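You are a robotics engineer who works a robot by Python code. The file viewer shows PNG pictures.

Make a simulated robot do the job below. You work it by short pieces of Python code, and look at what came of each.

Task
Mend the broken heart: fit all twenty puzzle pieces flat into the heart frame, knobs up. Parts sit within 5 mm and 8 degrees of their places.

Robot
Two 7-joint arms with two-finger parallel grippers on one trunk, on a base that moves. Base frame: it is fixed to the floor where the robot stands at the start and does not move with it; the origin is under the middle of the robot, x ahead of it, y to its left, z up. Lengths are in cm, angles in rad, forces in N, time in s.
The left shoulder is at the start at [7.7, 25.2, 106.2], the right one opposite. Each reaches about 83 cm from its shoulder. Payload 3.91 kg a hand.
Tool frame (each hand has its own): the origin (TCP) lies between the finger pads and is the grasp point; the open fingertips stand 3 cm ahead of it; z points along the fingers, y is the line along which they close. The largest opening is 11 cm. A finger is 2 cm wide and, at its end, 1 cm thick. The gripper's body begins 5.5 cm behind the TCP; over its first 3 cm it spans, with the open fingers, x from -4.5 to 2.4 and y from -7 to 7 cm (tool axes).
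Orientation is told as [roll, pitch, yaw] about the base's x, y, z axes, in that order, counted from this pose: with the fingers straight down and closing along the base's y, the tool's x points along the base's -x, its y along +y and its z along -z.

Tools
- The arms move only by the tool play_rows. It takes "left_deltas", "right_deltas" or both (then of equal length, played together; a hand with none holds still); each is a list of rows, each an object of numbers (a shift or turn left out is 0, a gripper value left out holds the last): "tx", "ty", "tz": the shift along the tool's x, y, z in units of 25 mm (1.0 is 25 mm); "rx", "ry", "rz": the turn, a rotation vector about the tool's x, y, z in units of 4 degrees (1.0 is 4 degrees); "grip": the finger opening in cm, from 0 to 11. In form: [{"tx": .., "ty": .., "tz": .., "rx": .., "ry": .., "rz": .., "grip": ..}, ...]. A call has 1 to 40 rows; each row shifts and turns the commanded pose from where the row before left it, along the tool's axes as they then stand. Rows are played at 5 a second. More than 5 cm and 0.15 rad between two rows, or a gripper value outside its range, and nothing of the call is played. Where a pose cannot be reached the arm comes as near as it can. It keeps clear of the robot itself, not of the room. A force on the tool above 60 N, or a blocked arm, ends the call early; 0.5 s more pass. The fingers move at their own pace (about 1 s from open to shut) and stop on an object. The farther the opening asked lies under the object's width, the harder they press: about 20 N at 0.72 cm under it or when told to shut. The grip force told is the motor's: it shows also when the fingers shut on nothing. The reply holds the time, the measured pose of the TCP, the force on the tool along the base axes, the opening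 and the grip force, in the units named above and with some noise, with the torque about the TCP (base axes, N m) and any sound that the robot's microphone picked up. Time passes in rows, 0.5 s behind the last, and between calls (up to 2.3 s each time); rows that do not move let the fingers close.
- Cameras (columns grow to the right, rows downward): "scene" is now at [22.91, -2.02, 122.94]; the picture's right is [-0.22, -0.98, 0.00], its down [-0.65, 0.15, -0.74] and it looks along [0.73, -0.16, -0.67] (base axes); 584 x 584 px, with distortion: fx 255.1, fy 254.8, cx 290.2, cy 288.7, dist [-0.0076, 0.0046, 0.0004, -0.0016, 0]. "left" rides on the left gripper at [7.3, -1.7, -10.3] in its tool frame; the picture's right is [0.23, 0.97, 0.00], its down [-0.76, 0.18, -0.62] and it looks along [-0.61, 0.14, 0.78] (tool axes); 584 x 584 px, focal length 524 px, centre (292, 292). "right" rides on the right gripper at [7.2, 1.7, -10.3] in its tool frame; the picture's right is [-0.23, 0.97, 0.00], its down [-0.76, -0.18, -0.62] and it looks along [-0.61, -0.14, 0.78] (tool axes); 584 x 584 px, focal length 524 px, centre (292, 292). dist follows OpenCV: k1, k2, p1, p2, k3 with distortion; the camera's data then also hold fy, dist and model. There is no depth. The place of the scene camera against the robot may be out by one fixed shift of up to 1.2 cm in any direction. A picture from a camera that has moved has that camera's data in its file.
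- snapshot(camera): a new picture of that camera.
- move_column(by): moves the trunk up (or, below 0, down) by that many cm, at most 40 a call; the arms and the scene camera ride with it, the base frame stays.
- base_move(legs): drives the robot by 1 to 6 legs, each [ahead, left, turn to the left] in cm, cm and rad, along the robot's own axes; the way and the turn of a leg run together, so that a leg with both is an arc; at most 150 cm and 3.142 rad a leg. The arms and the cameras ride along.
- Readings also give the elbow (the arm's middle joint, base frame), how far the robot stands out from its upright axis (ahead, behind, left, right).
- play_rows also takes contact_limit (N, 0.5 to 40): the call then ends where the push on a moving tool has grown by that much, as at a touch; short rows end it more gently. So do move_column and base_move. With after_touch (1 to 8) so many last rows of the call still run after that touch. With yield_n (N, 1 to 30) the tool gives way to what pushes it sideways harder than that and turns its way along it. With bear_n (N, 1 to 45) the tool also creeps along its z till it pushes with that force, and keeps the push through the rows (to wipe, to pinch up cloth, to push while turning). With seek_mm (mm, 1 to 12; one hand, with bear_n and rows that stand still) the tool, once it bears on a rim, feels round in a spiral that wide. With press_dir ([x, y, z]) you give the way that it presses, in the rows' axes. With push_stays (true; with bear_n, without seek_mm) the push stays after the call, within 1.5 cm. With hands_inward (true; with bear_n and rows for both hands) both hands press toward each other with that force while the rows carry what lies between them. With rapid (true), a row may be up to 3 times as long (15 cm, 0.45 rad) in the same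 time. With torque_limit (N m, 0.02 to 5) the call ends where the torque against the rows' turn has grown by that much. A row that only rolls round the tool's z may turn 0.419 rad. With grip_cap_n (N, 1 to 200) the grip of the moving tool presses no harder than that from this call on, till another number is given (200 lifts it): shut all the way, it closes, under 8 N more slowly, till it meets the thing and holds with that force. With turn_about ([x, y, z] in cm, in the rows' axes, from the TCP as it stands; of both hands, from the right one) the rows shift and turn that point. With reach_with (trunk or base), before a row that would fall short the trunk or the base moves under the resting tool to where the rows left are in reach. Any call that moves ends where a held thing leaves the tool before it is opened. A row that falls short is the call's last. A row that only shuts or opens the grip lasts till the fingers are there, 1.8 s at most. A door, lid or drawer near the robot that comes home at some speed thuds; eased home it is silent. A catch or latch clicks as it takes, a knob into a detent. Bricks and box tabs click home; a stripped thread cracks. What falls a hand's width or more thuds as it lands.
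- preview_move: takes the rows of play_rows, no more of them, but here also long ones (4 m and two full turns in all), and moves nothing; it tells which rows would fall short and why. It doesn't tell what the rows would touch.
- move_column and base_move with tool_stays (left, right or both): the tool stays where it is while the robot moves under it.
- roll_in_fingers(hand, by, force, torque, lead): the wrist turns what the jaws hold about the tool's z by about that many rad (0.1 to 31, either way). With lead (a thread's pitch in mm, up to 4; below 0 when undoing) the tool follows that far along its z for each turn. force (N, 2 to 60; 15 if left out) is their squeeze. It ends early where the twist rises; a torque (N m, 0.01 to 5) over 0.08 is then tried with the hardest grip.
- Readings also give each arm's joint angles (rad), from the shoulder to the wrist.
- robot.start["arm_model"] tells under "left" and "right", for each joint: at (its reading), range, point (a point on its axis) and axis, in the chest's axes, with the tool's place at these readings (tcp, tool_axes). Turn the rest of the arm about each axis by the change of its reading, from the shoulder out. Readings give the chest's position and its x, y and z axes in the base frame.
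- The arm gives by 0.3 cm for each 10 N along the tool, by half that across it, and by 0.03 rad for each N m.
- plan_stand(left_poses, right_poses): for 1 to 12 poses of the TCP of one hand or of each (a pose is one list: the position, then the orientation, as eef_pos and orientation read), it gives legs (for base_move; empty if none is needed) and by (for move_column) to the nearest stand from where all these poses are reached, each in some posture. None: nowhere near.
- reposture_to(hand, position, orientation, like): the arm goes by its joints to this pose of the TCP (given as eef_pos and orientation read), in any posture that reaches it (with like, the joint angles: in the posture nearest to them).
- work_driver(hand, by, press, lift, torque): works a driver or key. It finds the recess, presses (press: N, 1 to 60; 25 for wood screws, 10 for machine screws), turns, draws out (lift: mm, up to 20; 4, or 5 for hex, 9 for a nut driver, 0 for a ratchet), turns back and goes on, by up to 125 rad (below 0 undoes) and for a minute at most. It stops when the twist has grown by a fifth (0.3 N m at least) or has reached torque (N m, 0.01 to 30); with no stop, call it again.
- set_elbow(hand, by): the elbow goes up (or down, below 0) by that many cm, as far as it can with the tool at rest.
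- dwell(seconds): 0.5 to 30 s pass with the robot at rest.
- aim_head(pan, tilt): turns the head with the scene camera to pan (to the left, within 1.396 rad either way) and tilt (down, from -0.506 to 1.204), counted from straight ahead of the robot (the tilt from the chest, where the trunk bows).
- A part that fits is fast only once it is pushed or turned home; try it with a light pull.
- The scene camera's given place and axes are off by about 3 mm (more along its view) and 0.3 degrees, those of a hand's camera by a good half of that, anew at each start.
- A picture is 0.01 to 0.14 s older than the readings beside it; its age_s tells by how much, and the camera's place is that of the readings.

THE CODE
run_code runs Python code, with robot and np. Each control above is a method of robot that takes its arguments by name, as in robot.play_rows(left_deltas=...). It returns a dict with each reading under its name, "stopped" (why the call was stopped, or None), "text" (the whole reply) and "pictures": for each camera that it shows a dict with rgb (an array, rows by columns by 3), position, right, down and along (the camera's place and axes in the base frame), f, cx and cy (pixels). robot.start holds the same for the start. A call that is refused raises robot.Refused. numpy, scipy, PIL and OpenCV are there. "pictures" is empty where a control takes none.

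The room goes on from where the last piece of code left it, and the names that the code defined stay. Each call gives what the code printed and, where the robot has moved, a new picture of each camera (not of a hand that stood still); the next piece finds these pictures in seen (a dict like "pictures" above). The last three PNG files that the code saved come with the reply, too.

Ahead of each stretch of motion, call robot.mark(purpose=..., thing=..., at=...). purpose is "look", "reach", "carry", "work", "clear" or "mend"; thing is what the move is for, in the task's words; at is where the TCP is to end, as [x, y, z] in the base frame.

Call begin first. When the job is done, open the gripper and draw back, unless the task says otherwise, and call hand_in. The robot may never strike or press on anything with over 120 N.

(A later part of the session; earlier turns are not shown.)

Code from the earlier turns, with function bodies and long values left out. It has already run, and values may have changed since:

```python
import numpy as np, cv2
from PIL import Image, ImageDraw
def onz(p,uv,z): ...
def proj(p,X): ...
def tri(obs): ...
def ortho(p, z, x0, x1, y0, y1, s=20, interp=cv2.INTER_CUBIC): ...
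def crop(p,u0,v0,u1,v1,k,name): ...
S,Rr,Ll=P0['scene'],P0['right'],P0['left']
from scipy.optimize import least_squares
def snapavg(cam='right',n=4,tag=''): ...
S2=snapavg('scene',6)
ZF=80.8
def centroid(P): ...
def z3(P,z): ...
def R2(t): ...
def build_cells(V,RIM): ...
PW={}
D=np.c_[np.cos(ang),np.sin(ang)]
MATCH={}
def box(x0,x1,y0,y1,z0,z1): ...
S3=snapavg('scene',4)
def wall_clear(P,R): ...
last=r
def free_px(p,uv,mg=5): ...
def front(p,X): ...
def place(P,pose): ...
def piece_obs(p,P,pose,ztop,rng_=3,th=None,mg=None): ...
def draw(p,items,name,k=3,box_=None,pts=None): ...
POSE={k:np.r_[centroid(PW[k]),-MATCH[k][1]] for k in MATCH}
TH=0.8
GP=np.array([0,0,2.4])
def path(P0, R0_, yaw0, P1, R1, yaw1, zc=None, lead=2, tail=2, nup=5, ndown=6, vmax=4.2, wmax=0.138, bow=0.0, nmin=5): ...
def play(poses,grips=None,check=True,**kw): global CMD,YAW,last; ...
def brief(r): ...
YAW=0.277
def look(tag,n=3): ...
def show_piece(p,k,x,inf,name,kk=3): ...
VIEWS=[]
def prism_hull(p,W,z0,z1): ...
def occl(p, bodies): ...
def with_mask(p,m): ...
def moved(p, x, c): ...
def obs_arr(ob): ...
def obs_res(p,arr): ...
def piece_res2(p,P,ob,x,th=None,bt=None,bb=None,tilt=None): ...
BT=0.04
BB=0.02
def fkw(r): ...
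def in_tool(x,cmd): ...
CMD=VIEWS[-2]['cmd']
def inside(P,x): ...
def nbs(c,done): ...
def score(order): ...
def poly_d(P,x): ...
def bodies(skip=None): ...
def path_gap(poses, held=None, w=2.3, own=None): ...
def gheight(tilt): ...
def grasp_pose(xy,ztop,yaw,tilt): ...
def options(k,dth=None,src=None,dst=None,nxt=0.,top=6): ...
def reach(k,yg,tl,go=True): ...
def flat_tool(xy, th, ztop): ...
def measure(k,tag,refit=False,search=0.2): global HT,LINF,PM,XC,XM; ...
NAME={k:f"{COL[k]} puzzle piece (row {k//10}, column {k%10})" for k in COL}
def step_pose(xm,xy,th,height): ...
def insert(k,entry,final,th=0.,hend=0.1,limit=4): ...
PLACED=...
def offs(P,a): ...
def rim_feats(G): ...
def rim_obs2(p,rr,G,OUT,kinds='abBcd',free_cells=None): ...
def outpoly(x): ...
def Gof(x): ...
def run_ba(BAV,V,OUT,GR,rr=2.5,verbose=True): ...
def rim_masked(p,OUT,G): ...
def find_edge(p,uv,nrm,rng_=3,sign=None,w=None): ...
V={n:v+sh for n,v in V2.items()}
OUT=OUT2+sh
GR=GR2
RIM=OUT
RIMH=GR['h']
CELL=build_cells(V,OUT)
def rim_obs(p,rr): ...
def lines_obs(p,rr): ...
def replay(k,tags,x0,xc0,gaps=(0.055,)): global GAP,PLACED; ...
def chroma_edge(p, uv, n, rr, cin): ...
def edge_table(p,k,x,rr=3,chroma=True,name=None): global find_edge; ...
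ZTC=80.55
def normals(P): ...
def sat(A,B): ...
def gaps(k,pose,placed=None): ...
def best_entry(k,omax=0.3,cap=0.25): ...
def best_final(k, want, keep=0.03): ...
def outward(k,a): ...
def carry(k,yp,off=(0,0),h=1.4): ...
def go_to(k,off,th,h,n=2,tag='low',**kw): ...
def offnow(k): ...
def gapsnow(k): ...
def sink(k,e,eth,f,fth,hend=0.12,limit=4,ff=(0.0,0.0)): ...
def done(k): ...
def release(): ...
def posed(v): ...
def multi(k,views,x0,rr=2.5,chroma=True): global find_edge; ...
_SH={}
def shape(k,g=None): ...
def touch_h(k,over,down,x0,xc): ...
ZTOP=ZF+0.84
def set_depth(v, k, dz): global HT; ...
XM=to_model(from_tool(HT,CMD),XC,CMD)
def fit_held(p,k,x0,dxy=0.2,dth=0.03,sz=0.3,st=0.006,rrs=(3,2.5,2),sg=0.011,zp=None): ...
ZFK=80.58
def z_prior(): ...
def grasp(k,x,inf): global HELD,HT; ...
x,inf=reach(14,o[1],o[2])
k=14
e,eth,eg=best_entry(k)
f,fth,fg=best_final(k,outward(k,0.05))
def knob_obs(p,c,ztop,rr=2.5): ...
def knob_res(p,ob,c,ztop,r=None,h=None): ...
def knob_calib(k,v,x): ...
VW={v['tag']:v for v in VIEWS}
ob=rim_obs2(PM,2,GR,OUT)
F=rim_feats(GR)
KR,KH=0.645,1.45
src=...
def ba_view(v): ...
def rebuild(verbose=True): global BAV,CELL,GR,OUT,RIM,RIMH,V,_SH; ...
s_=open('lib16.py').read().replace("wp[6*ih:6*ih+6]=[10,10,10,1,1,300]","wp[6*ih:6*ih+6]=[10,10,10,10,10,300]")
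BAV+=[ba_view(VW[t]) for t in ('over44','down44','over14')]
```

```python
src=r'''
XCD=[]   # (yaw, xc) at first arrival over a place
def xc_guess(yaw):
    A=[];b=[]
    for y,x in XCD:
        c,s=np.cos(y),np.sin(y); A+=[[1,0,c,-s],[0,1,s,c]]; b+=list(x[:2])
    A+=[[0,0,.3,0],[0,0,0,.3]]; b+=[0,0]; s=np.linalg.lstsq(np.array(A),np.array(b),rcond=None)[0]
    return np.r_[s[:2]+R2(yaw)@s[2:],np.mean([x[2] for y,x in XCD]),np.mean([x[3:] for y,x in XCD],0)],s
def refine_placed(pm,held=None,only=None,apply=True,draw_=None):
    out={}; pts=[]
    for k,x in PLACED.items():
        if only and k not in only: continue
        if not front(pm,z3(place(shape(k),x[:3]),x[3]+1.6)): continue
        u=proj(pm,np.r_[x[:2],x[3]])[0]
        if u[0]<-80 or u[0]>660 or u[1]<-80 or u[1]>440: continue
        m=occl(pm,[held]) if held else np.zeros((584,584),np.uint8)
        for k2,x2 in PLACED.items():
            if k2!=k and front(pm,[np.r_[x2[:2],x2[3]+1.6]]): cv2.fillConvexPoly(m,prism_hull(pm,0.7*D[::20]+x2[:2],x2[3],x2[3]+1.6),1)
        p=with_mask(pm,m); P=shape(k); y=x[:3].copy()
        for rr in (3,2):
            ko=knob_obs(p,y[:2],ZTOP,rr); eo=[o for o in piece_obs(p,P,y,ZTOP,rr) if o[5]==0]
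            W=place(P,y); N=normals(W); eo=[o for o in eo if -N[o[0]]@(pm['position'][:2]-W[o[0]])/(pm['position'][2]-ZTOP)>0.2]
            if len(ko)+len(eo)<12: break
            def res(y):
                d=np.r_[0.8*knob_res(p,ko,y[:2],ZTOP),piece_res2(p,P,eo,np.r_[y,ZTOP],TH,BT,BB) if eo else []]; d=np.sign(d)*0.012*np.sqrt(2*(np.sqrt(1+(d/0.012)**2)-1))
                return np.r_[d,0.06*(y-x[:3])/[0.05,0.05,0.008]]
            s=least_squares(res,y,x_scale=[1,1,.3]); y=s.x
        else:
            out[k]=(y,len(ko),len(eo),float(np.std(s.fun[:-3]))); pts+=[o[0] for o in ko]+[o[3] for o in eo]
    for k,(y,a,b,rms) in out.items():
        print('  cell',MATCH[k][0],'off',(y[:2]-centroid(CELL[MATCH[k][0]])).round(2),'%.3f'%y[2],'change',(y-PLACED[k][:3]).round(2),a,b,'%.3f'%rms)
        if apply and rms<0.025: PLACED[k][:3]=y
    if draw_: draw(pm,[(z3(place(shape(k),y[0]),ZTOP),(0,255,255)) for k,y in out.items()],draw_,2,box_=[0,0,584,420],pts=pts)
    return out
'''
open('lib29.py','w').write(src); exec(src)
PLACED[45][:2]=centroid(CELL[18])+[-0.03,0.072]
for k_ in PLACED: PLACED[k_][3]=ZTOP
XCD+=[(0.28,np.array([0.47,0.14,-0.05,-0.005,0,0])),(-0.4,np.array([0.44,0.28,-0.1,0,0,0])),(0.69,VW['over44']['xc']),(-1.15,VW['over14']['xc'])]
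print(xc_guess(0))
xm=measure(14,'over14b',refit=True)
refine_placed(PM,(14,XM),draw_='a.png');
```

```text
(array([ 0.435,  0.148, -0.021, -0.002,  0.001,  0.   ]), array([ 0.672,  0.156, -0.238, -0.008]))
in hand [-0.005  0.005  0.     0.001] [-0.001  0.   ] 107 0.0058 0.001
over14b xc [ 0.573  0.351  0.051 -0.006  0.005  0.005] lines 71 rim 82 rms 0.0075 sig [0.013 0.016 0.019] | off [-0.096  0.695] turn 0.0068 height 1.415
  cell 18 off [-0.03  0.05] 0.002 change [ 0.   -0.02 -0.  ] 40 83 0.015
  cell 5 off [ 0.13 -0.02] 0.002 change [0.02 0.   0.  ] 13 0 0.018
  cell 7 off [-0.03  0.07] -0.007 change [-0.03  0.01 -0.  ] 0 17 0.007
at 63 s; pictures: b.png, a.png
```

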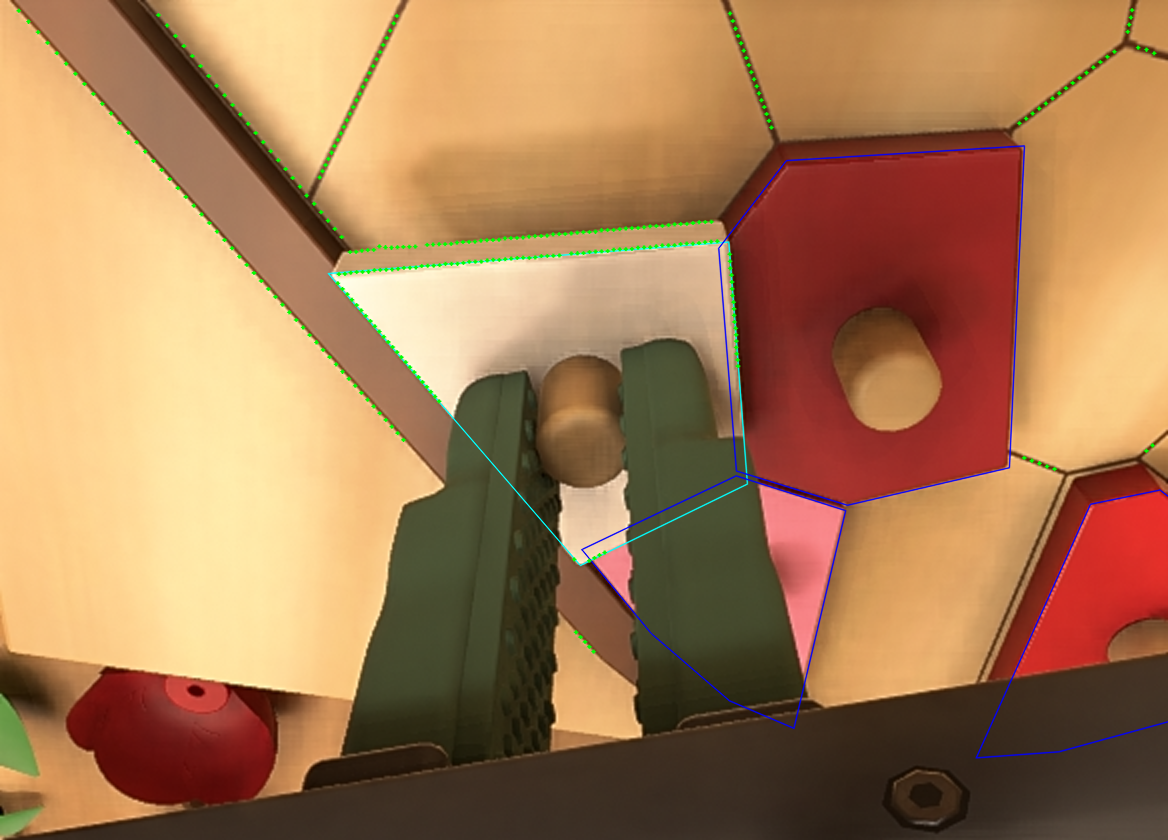

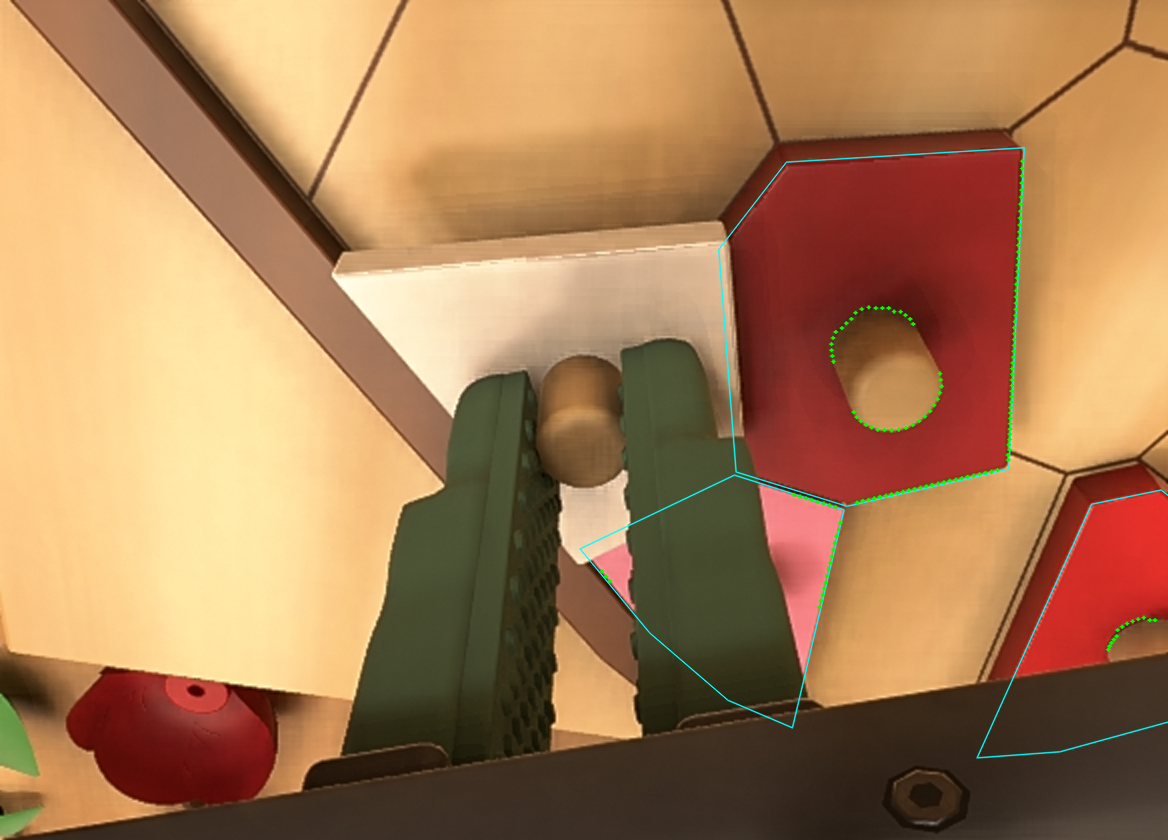

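```python
e,eth,eg=best_entry(k); f,fth,fg=best_final(k,outward(k,0.05),0.02); print(e,eg,f,fg)
xm=sink(k,e,eth,f,fth,hend=0.12); print(gapsnow(k))
```

```text
[-0.162  0.253] {'rim': 0.15, 18: 0.15, 7: 0.3} [-0.037 -0.027] {'rim': 0.02, 18: 0.11, 7: 0.02}
t 65.1 pos [67.88, -50.47, 85.24] meas-cmd [0.09 0.06 0.15] [-0.004  0.005  0.002] F [-0.1, 0.6, 1.4] w 1.18 17.1 q [0.52, 1.96, -1.18, 1.94, 1.7, -0.56, 1.71] el [52.06, -56.38, 130.62] chest [22.86, -7.65, 120.82]
down14 xc [ 0.531  0.385  0.006 -0.005  0.006 -0.001] lines 61 rim 84 rms 0.0079 sig [0.01  0.012 0.018] | off [-0.079  0.009] turn -0.0108 height 0.075
{'rim': 0.0, 18: 0.13, 7: 0.07}
at 65 s; pictures: scene, right, b.png
```

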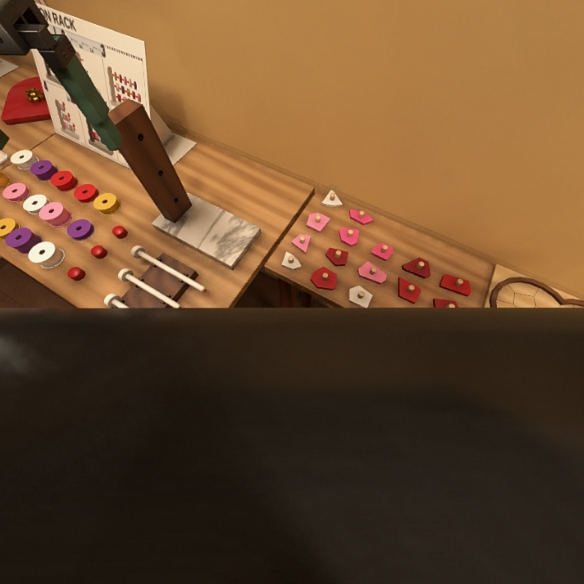

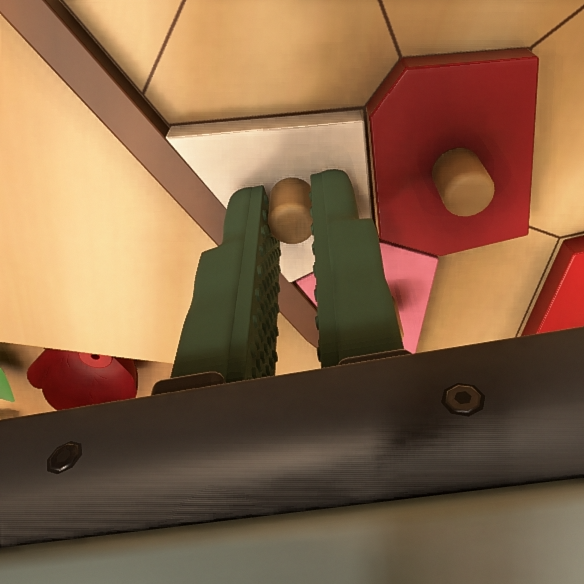

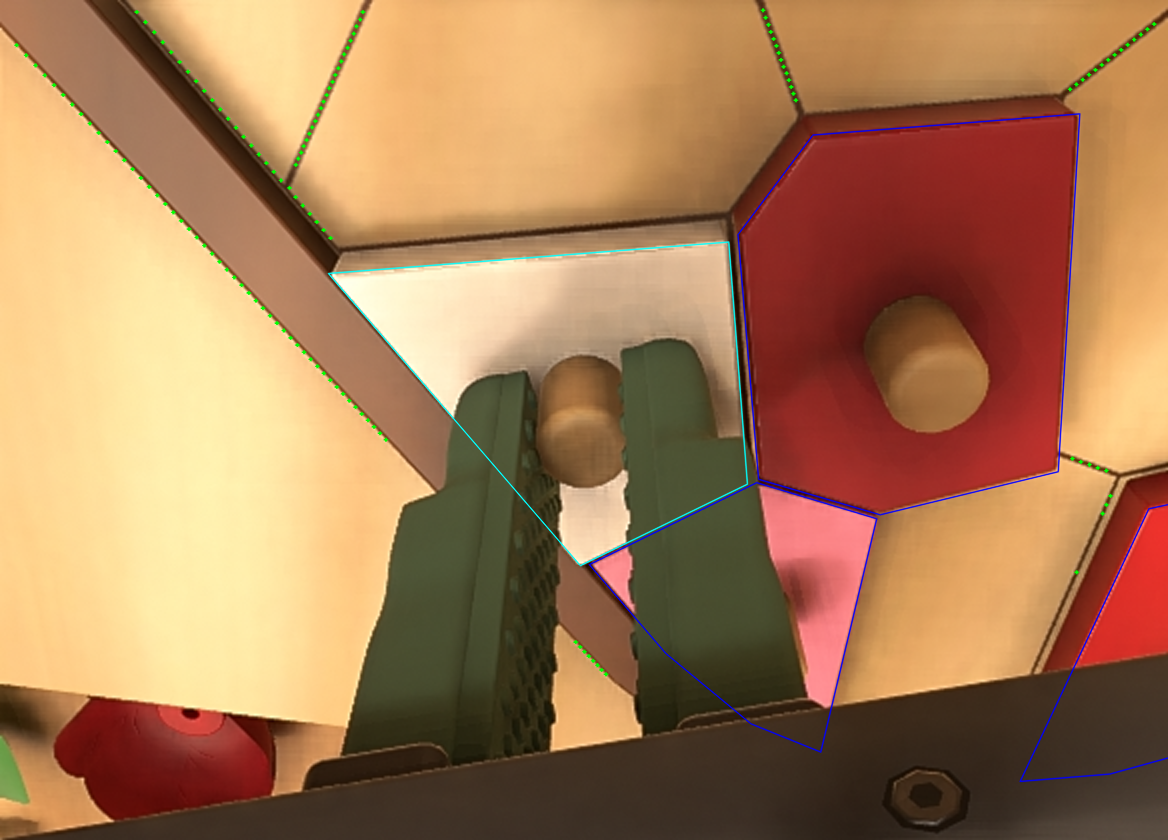

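```python
s_=open('lib20.py').read(); i=s_.index('def carry('); j=s_.index('def go_to(')
t_=s_[i:j].replace("    tgt=centroid","    global XC\n    XC=xc_guess(yp)[0]\n    tgt=centroid").replace("return measure(k,f'over{k}',refit=True,search=0.7)","xm=measure(k,f'over{k}',refit=True,search=0.45); XCD.append((YAW,XC.copy())); refine_placed(PM,(k,xm)); return xm")
s_=open('lib26.py').read(); i=s_.index('def reach('); j=s_.index('def measure(')
t_+=s_[i:j].replace("    Pg,R=grasp_pose(POSE[k][:2]","    d=xc_guess(0)[1][2:]; POSE[k][:2]=BASEPOS[k]-(R2(yg)@d-d)\n    Pg,R=grasp_pose(POSE[k][:2]")
t_+='''
def done(k):
    PLACED[k]=np.r_[XM[:3],ZTOP]; print('placed',k,'in',MATCH[k][0],offnow(k),round(XM[2],4),gapsnow(k),'count',len(PLACED))
    robot.mark(purpose="clear",thing=NAME[k],at=(CMD[0]+[0,0,5]).round(1).tolist())
def fetch(k,nxt=0.,want=0.,opt=None):
    o=options(k,nxt=nxt,want=want)[0] if opt is None else opt; print('plan',o)
    x,inf=reach(k,o[1],o[2]); grasp(k,x,inf)
    e,eth,eg=best_entry(k); xm=carry(k,o[3],e); print('entry',*best_entry(k),'now',gapsnow(k))
'''
open('lib30.py','w').write(t_); exec(t_)
BASEPOS={k_:centroid(PW[k_])+[0.05,-0.45] for k_ in PW}
XM[2]=-0.008; done(14)
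print(options(35,nxt=1.2,want=-0.2),best_entry(35))
```

```text
placed 14 in 8 [-0.079  0.009] -0.008 {'rim': 0.01, 18: 0.14, 7: 0.08} count 4
[(5.08, -1.1, -0.2, 2.02, 4.54), (5.15, -1.05, -0.2, 2.07, 4.38), (5.22, -1.0, -0.2, 2.12, 4.21)] (array([0.034, 0.048]), np.float64(1.7495686846335904e-07), {'rim': 0.12, 18: 0.12, 5: 0.17, 7: 0.14})
at 65 s; pictures: none, as the robot has not moved
```

```python
def sc(p): return dict(p,position=p['position']+np.array([.25,.8,0]))
crop(S,430,180,530,290,8,'a.png'); crop(S2,510,80,584,220,7,'b.png'); crop(S3,510,190,584,310,7,'c.png')
print(tri([(sc(S),(463.5,248.5)),(sc(S2),(569,174))]))
```

```text
(array([ 79.396, -71.496,  77.51 ]), [0.148, 0.148])
at 65 s; pictures: a.png, b.png, c.png
```

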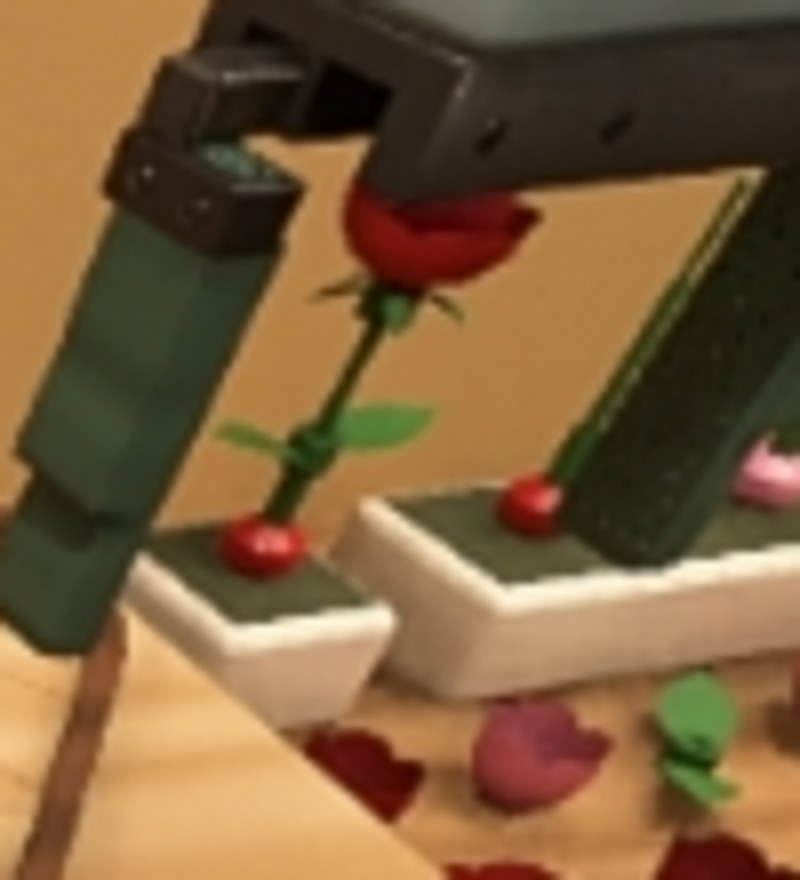

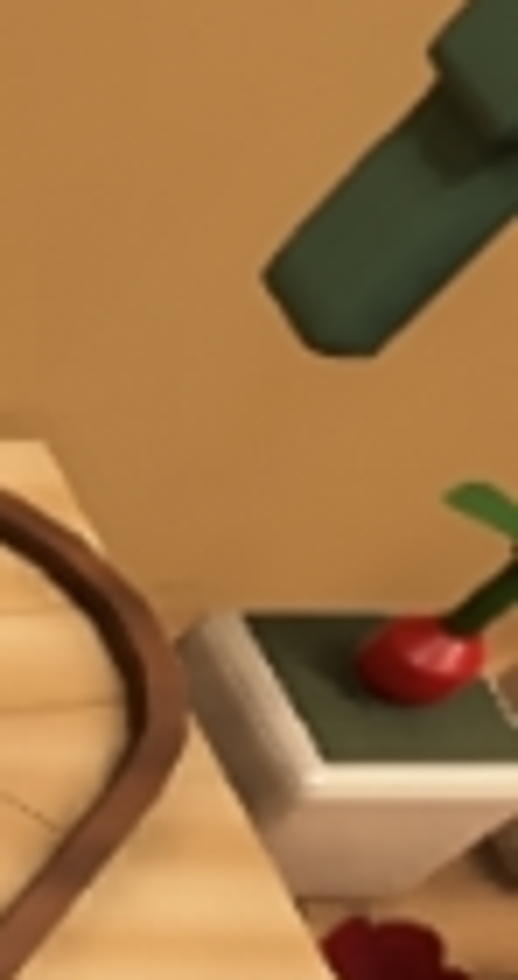

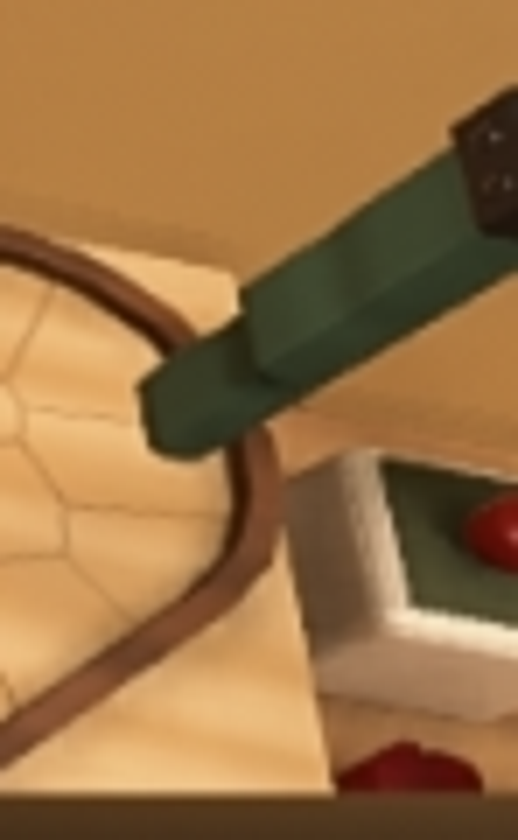

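```python
k=35; fetch(k,opt=(0,-1.1,-0.15,2.03))
```

```text
plan (0, -1.1, -0.15, 2.03)
reach 35 14 rows, bow 0 gap (0.54, ('finger-knob', 14, 0))
t 68.9 pos [75.36, -23.26, 88.12] meas-cmd [0.15 0.16 0.08] [-0.009  0.003 -0.001] F [-0.2, 0.2, -0.3] w 2.27 0.0 q [0.74, 1.2, -0.58, 1.91, 1.32, -1.48, 2.14] el [58.96, -50.78, 108.17] chest [22.73, -7.63, 120.75]
Traceback (most recent call last):
  File "code70", line 1, in <module>
    k=35; fetch(k,opt=(0,-1.1,-0.15,2.03))
          ~~~~~^^^^^^^^^^^^^^^^^^^^^^^^^^^
cv2.error: OpenCV(4.12.0) /io/opencv/modules/calib3d/src/undistort.dispatch.cpp:347: error: (-215:Assertion failed) CV_IS_MAT(_src) && CV_IS_MAT(_dst) && (_src->rows == 1 || _src->cols == 1) && (_dst->rows == 1 || _dst->cols == 1) && _src->cols + _src->rows - 1 == _dst->rows + _dst->cols - 1 && (CV_MAT_TYPE(_src->type) == CV_32FC2 || CV_MAT_TYPE(_src->type) == CV_64FC2) && (CV_MAT_TYPE(_dst->type) == CV_32FC2 || CV_MAT_TYPE(_dst->type) == CV_64FC2) in function 'cvUndistortPointsInternal'
at 69 s; pictures: scene, right
```

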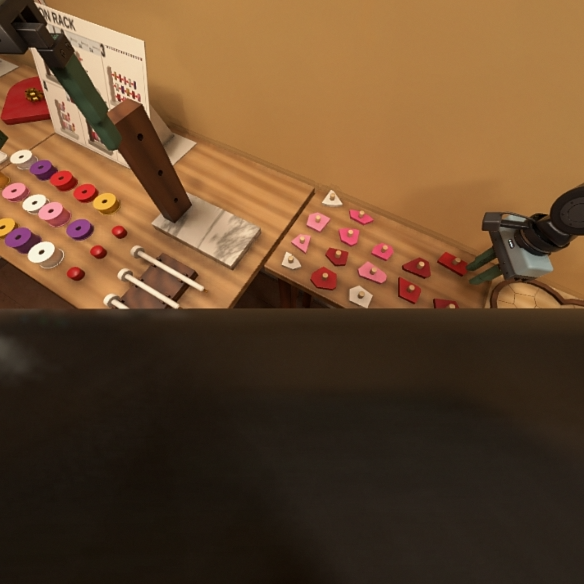

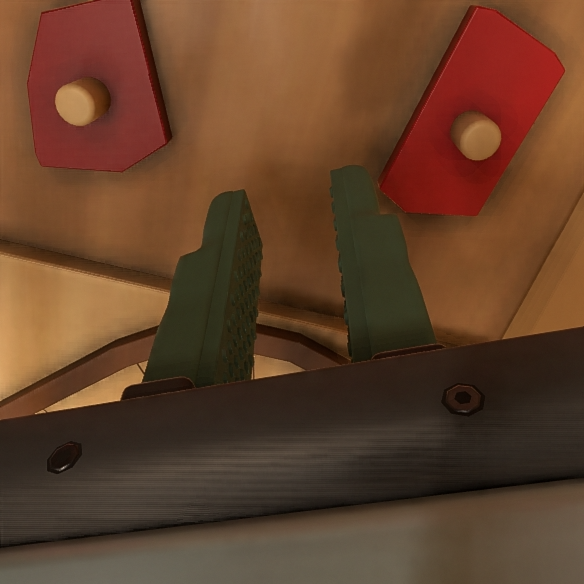

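```python
VW={v['tag']:v for v in VIEWS}
base_keys=set(VW['over44']['rd'])
for t in ('hover14','grasp14','over14','down14','hover35'): print(t,{a:b for a,b in VW[t]['rd'].items() if a not in base_keys},VW[t]['rd']['stopped'])
q=VW['hover35']; c=onz(q,[(477,137)],80.55+1.45)[0]; e_=onz(q,[(474,12),(385,192)],80.55); print(c,e_)
best=[]
for th in np.arange(-np.pi,np.pi,0.15):
    try:
        x,inf=fit_held(q,35,np.r_[c[:2],th,z_prior()],0.2,0.09,sz=0.08); best.append((inf['rms']/inf['n'],x,inf))
    except Exception as ex: pass
best.sort(key=lambda b:b[0]); print([(b[1][:4].round(2),b[2]['n'],round(b[2]['rms'],3)) for b in best[:4]])
x,inf=best[0][1:]; show_piece(q,35,x,inf,'a.png')
Sn=snapavg('scene',3); print({a:b for a,b in Sn.items() if a!='rgb'})
Image.fromarray(ortho(sc(Sn),80.7,55,88,-32,20,24)).save('b.png')
```

```text
hover14 {} None
grasp14 {} None
over14 {} None
down14 {} None
hover35 {} None
[ 80.314 -20.353  82.   ] [[ 79.154 -17.042  80.55 ]
 [ 78.409 -23.282  80.55 ]]
[(array([ 80.29, -20.4 ,   1.63,  80.56]), 2, 0.0), (array([ 80.44, -20.41,   2.86,  80.51]), 167, 0.01), (array([ 80.44, -20.41,   2.86,  80.52]), 167, 0.01), (array([ 80.44, -20.41,   2.86,  80.51]), 166, 0.01)]
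{'position': array([ 32.95,  -1.71, 134.61]), 'right': array([ 0.501, -0.865,  0.   ]), 'down': array([-0.79 , -0.457, -0.409]), 'along': array([ 0.354,  0.205, -0.912]), 'f': 255.1, 'cx': 290.2, 'cy': 288.7, 'fy': 254.8, 'dist': array([-0.008,  0.005,  0.   , -0.002,  0.   ]), 'model': 'radial', 'age_s': 0.098, 'sd': array([0., 0., 0.]), 'tag': ''}
at 69 s; pictures: a.png, b.png
```

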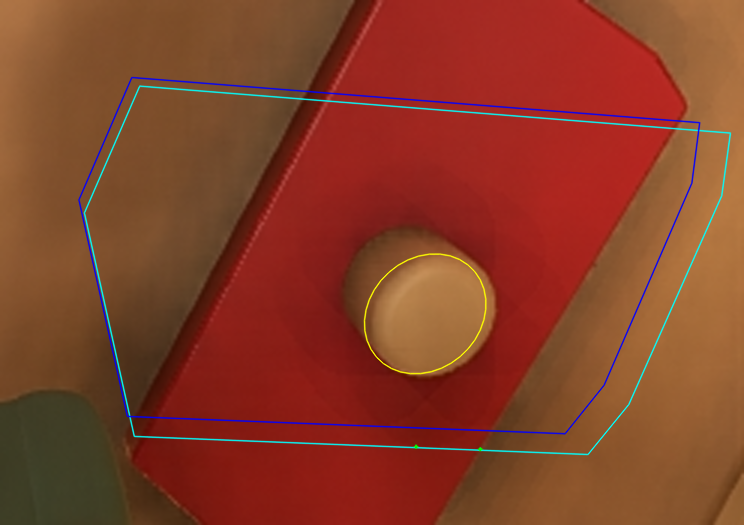

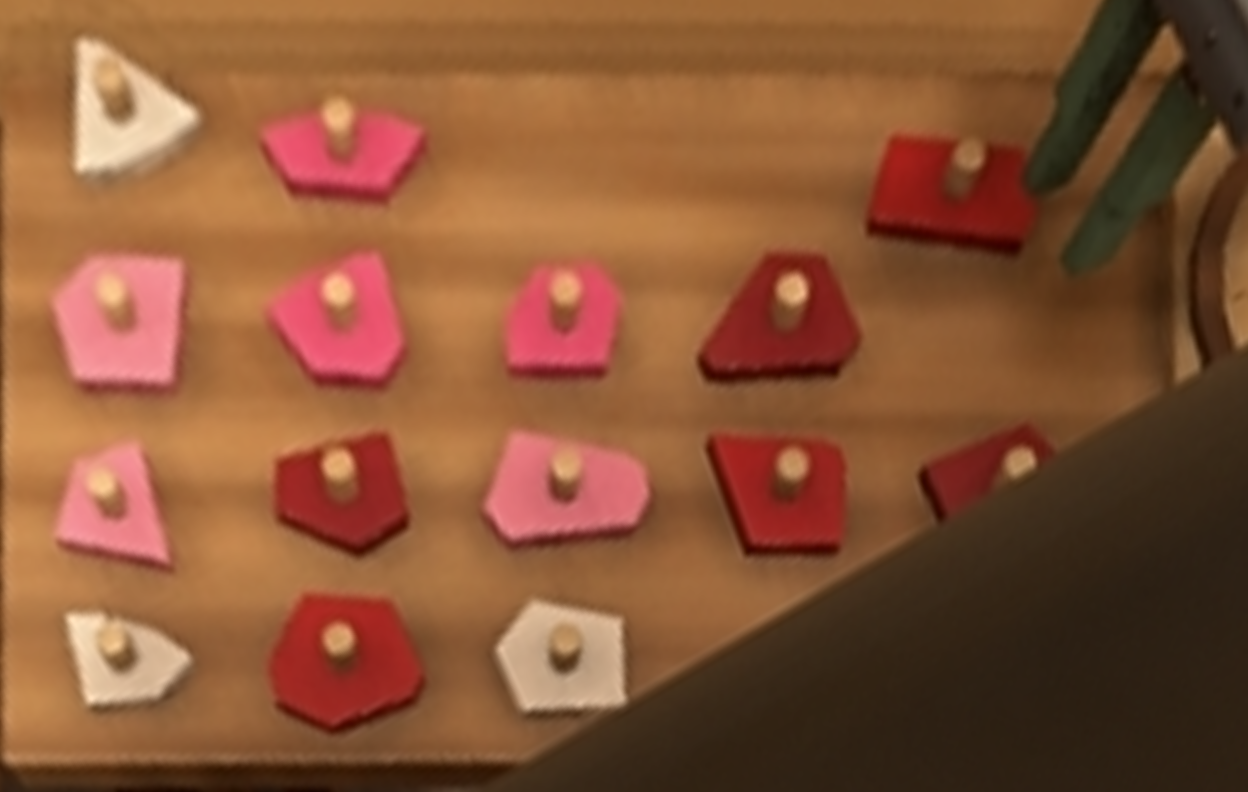

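```python
x,inf=best[1][1:]; d=xc_guess(0)[1][2:]; POSE[35]=x[:3].copy(); BASEPOS[35]=x[:2]+(R2(YAW)@d-d); print(BASEPOS[35])
def rose_clear(P,R):
    pts=P+np.r_[box(-4.5,2.4,-6,6,-10,-5.5)[0],box(2,10,-2,5.5,-14,-7.5)[0]]@R.T
    return np.linalg.norm(pts[:,:2]-[81,-72],axis=1).min()-4
dst=centroid(CELL[6])
for dd in (-2.86,3.42):
  for tl in (-0.1,0,0.1,0.2,0.3):
    out=[]
    for yg in (np.arange(0.3,1.7,0.2) if dd<0 else np.arange(-1.7,-0.5,0.2)):
        a=grasp_pose(BASEPOS[35],80.6,yg,tl); b=grasp_pose(dst,81.6,yg+dd,tl); out.append(f'{yg:.1f}:{wall_clear(*a):.1f}/{wall_clear(*b):.1f}/{rose_clear(*b):.0f}')
    print(dd,tl,' '.join(out))
print(last['text'].split('right_elbow')[1][:120])
```

```text
[ 80.567 -20.192]
-2.86 -0.1 0.3:-1.1/1.8/8 0.5:-0.9/2.1/7 0.7:-0.8/2.8/7 0.9:-0.8/3.8/7 1.1:-0.5/5.2/7 1.3:0.1/5.8/9 1.5:0.8/5.3/10
-2.86 0 0.3:0.9/0.9/8 0.5:0.6/1.3/8 0.7:0.1/2.2/7 0.9:-0.1/3.4/8 1.1:0.0/5.0/9 1.3:0.4/5.8/10 1.5:0.9/5.5/11
-2.86 0.1 0.3:2.1/-0.4/8 0.5:1.3/0.2/8 0.7:0.7/1.3/8 0.9:0.4/2.8/9 1.1:0.4/4.7/9 1.3:0.7/5.8/11 1.5:1.1/5.7/12
-2.86 0.2 0.3:2.9/-1.6/8 0.5:2.1/-0.8/8 0.7:1.4/0.5/9 0.9:1.0/2.3/9 1.1:0.8/4.5/10 1.3:0.9/5.9/11 1.5:1.2/5.9/13
-2.86 0.3 0.3:3.8/-2.7/9 0.5:2.8/-1.8/9 0.7:2.1/-0.3/9 0.9:1.5/1.8/10 1.1:1.2/4.2/11 1.3:1.1/5.9/12 1.5:1.3/6.0/14
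3.42 -0.1 -1.7:0.8/6.1/6 -1.5:0.8/6.1/6 -1.3:0.1/5.9/5 -1.1:-0.5/4.7/5 -0.9:-0.8/3.9/5 -0.7:-0.8/3.3/6
3.42 0 -1.7:0.7/5.8/5 -1.5:0.9/5.8/6 -1.3:0.4/5.4/4 -1.1:0.0/4.0/4 -0.9:-0.1/3.0/4 -0.7:0.1/2.4/5
3.42 0.1 -1.7:0.5/5.5/3 -1.5:1.1/5.1/4 -1.3:0.7/4.6/3 -1.1:0.4/3.0/2 -0.9:0.4/1.7/3 -0.7:0.7/0.9/5
3.42 0.2 -1.7:0.3/5.2/2 -1.5:1.2/4.4/3 -1.3:0.9/3.6/1 -1.1:0.8/2.0/1 -0.9:1.0/0.5/2 -0.7:1.4/-0.4/5
3.42 0.3 -1.7:0.1/4.9/0 -1.5:1.3/3.7/2 -1.3:1.1/2.5/-0 -1.1:1.2/1.0/-0 -0.9:1.5/-0.6/2 -0.7:2.1/-1.6/5
: [58.96, -50.78, 108.17]
right joints allow a turn about the tool's z of: [0.873, -5.061]
trunk travel left (down, up):
at 69 s; pictures: none, as the robot has not moved
```

```python
k=35; yg=-1.5; POSE[k][:2]=BASEPOS[k]-(R2(yg)@d-d)
Pg,R=grasp_pose(POSE[k][:2],ZTC,yg,0); 
ps=path(*CMD,YAW,Pg+[0,0,3.2],R,yg,lead=0,tail=0); print(len(ps),[round(wall_clear(*p),1) for p in ps],path_gap(ps))
robot.mark(purpose="reach",thing=NAME[k],at=Pg.round(1).tolist())
r=play(ps); brief(r)
q=look('hover35b'); x,inf=fit_held(q,k,np.r_[POSE[k],z_prior()],0.5,0.06,sz=0.08); print(x,POSE[k],inf['n'],inf['rms']); show_piece(q,k,x,inf,'a.png');
```

```text
8 [np.float64(4.7), np.float64(4.4), np.float64(3.9), np.float64(3.1), np.float64(2.3), np.float64(1.6), np.float64(1.2), np.float64(1.1)] (2.0, ('finger-knob', 35, 7))
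t 70.8 pos [80.45, -20.53, 87.07] meas-cmd [ 0.1  -0.09 -0.08] [-0.002  0.002  0.001] F [0.2, -1.0, 0.2] w 2.27 0.1 q [0.92, 0.98, -0.65, 1.72, 1.09, -1.66, 2.5] el [61.47, -44.81, 104.53] chest [22.72, -7.64, 120.75]
[ 80.655 -20.301   2.848  80.632  -0.006   0.002] [ 80.353 -20.436   2.862] 117 0.014158476181395199
at 71 s; pictures: scene, right, a.png
```

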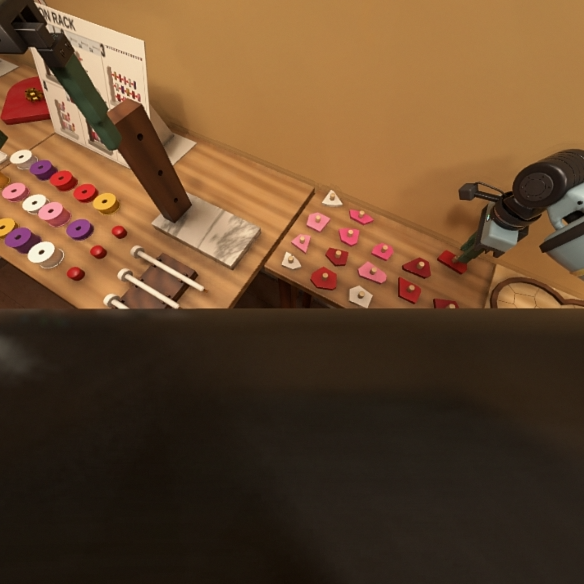

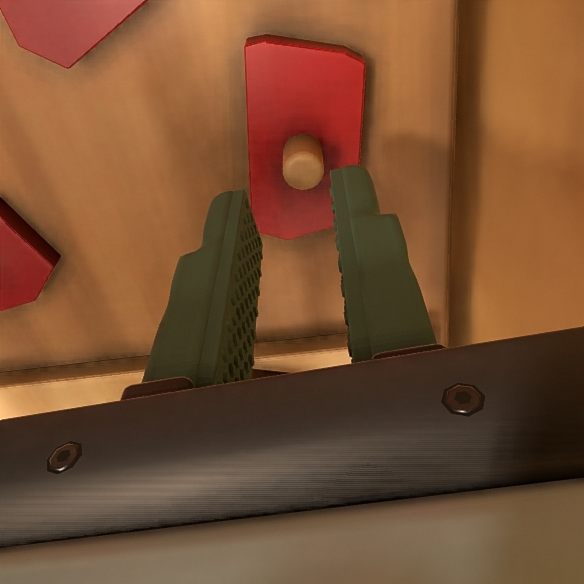

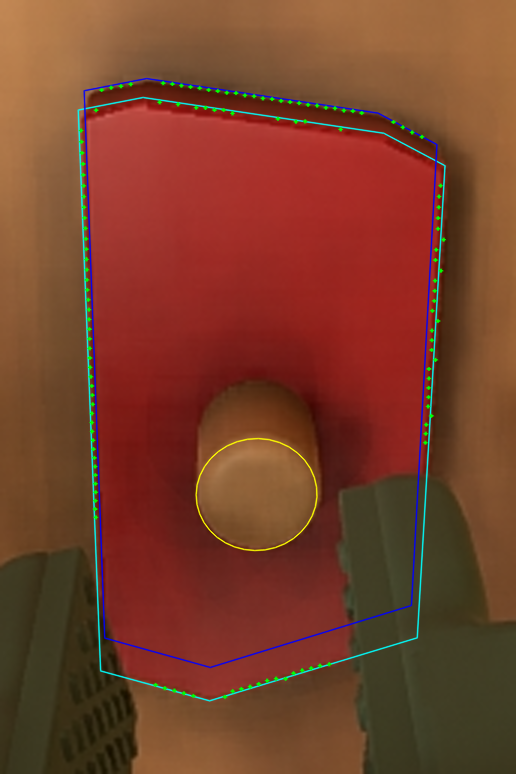

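```python
grasp(k,x,inf)
e,eth,eg=best_entry(k); xm=carry(k,1.93,e); print('entry',*best_entry(k),'now',gapsnow(k))
```

```text
t 72.3 pos [80.78, -20.2, 83.97] meas-cmd [ 0.13  0.1  -0.06] [-0.002  0.004  0.002] F [-0.1, -0.2, 0.3] w 1.18 15.9 q [0.9, 0.94, -0.67, 1.66, 1.05, -1.61, 2.47] el [61.22, -44.29, 103.66] chest [22.73, -7.63, 120.75]
held [ 80.651 -20.328   2.844  80.655  -0.002  -0.   ] by size 80.70 by table 80.62 91 0.0099 0.003
carry 35 33 rows, bow 2 gap (1.24, ('piece-knob', 44, 29))
t 79.4 pos [75.07, -53.59, 86.6] meas-cmd [0.11 0.11 0.2 ] [-0.001  0.004 -0.004] F [-0.2, -0.1, 1.4] w 1.18 16.4 q [0.7, 1.84, -1.14, 1.65, 1.85, -0.81, -1.65] el [52.66, -57.21, 126.37] chest [22.83, -7.66, 120.72]
in hand [ 0.02   0.004 -0.     0.001] [-0.006 -0.001] 93 0.0085 0.01
over35 xc [ 0.724 -0.023  0.125 -0.002  0.008 -0.002] lines 27 rim 166 rms 0.0087 sig [0.04  0.012 0.047] | off [0.007 0.091] turn -0.0019 height 1.547
  cell 18 off [-0.03  0.05] 0.002 change [-0. -0. -0.] 0 16 0.001
  cell 5 off [0.11 0.03] 0.002 change [-0.02  0.04 -0.  ] 40 50 0.011
  cell 7 off [-0.06  0.13] -0.009 change [-0.03  0.06 -0.  ] 40 30 0.020
  cell 8 off [-0.1 -0. ] -0.008 change [-0.02 -0.01 -0.  ] 40 16 0.011
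entry [0.022 0.044] 2.5275251315969233e-06 {'rim': 0.11, 18: 0.12, 5: 0.17, 7: 0.14} now {'rim': 0.16, 18: 0.07, 5: 0.17, 7: 0.14}
at 79 s; pictures: scene, right, b.png
```

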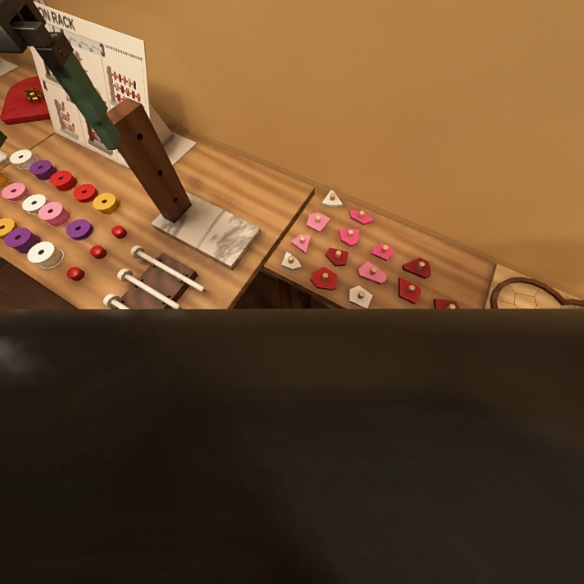

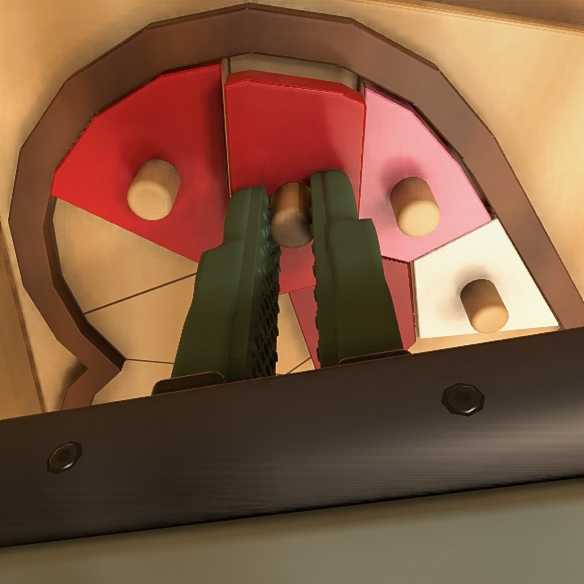

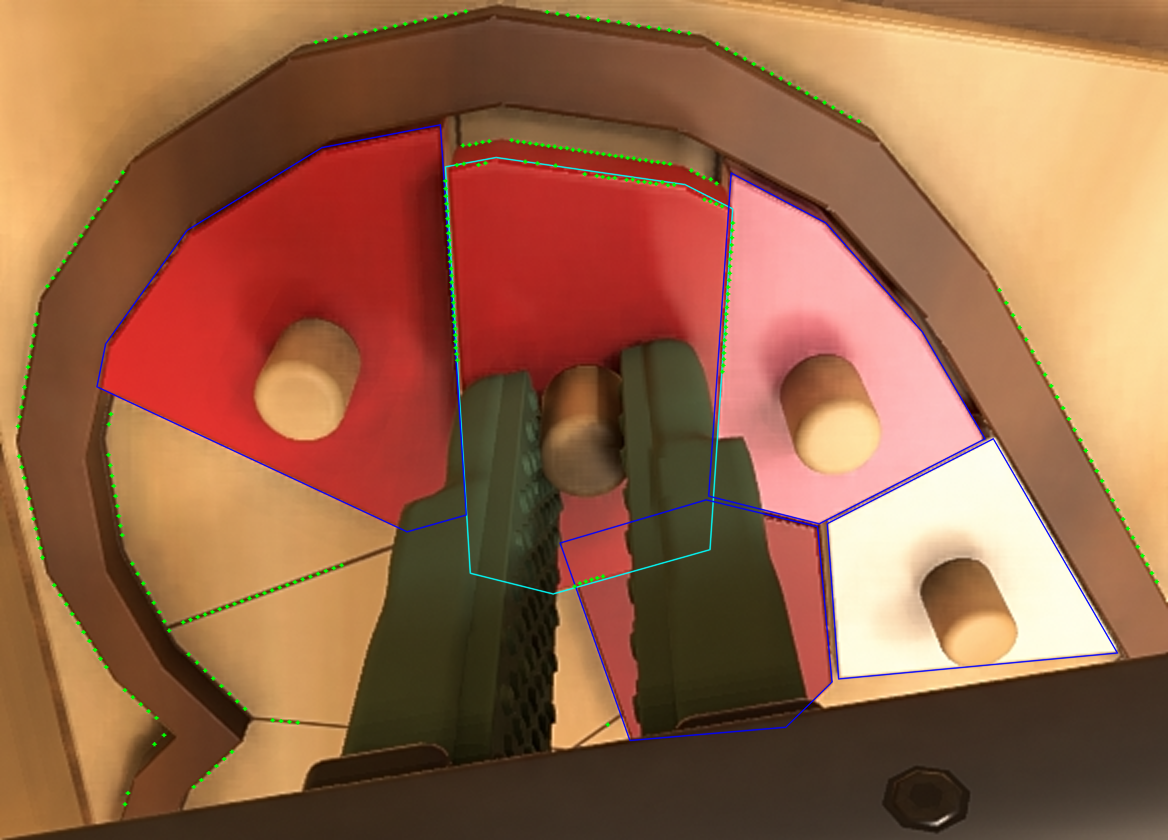

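```python
e,eth,eg=best_entry(k); f=np.array([0.03,-0.01]); xm=sink(k,e,eth,f,0,hend=0.1); print(gapsnow(k))
```

```text
STOPPED time_s: 81.2
left_eef_pos: [42.54, 32.52, 119.24]
left_orientation: [0.002, 0.0, 0.527]
left_contact_force: [-1.1, 0.5, -0.9]
left_moment: [0.01, 0.0, 0.0]
left_grip_width: 10.99
left_grasp_force: 0.0
left_joint angles: [2.04, 0.887, -1.136, 1.998, -1.251, 2.016, -1.937]
left_elbow: [19.31, 47.26, 124.13]
right_eef_pos: [75.06, -53.65, 85.33]
right_orientation: [0.005, 0.001, 1.945]
right_contact_force: [-0.6, 0.6, 0.0]
right_moment: [0.01, -0.01, 0.01]
right_grip_width: 1.18
right_grasp_force: 15.5
right_joint angles: [0.688, 1.812, -1.155, 1.628, 1.834, -0.787, -1.651]
right_elbow: [53.04, -57.28, 125.52]
right joints allow a turn about the tool's z of: [5.236, -1.396]
trunk travel left (down, up): [-45.7, 5.7]
robot x, y, heading: [20.21, -8.84, 0.52]
stands out: [44.4, 28.0, 56.8, 75.8]
chest position: [22.83, -7.66, 120.72]
chest axes: [[0.816, 0.4729, -0.3326], [-0.5014, 0.8652, 0.0], [0.2877, 0.1668, 0.9431]]
head pan, tilt: [0.0, 1.15]
stopped in row 6 (right hand): the force on the tool changed by as much as was asked; the commanded pose now lies on the row's line, as far along as the tool got
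t 81.2 pos [75.06, -53.65, 85.33] meas-cmd [0.08 0.15 0.38] [-0.003  0.004  0.004] F [-0.6, 0.6, 0.0] w 1.18 15.5 q [0.69, 1.81, -1.16, 1.63, 1.83, -0.79, -1.65] el [53.04, -57.28, 125.52] chest [22.83, -7.66, 120.72]
down35 xc [ 0.704  0.007  0.14  -0.001  0.01   0.005] lines 28 rim 141 rms 0.0073 sig [0.036 0.009 0.048] | off [0.007 0.021] turn 0.0062 height 0.115
{'rim': 0.1, 18: 0.12, 5: 0.18, 7: 0.11}
at 81 s; pictures: scene, right, b.png
```

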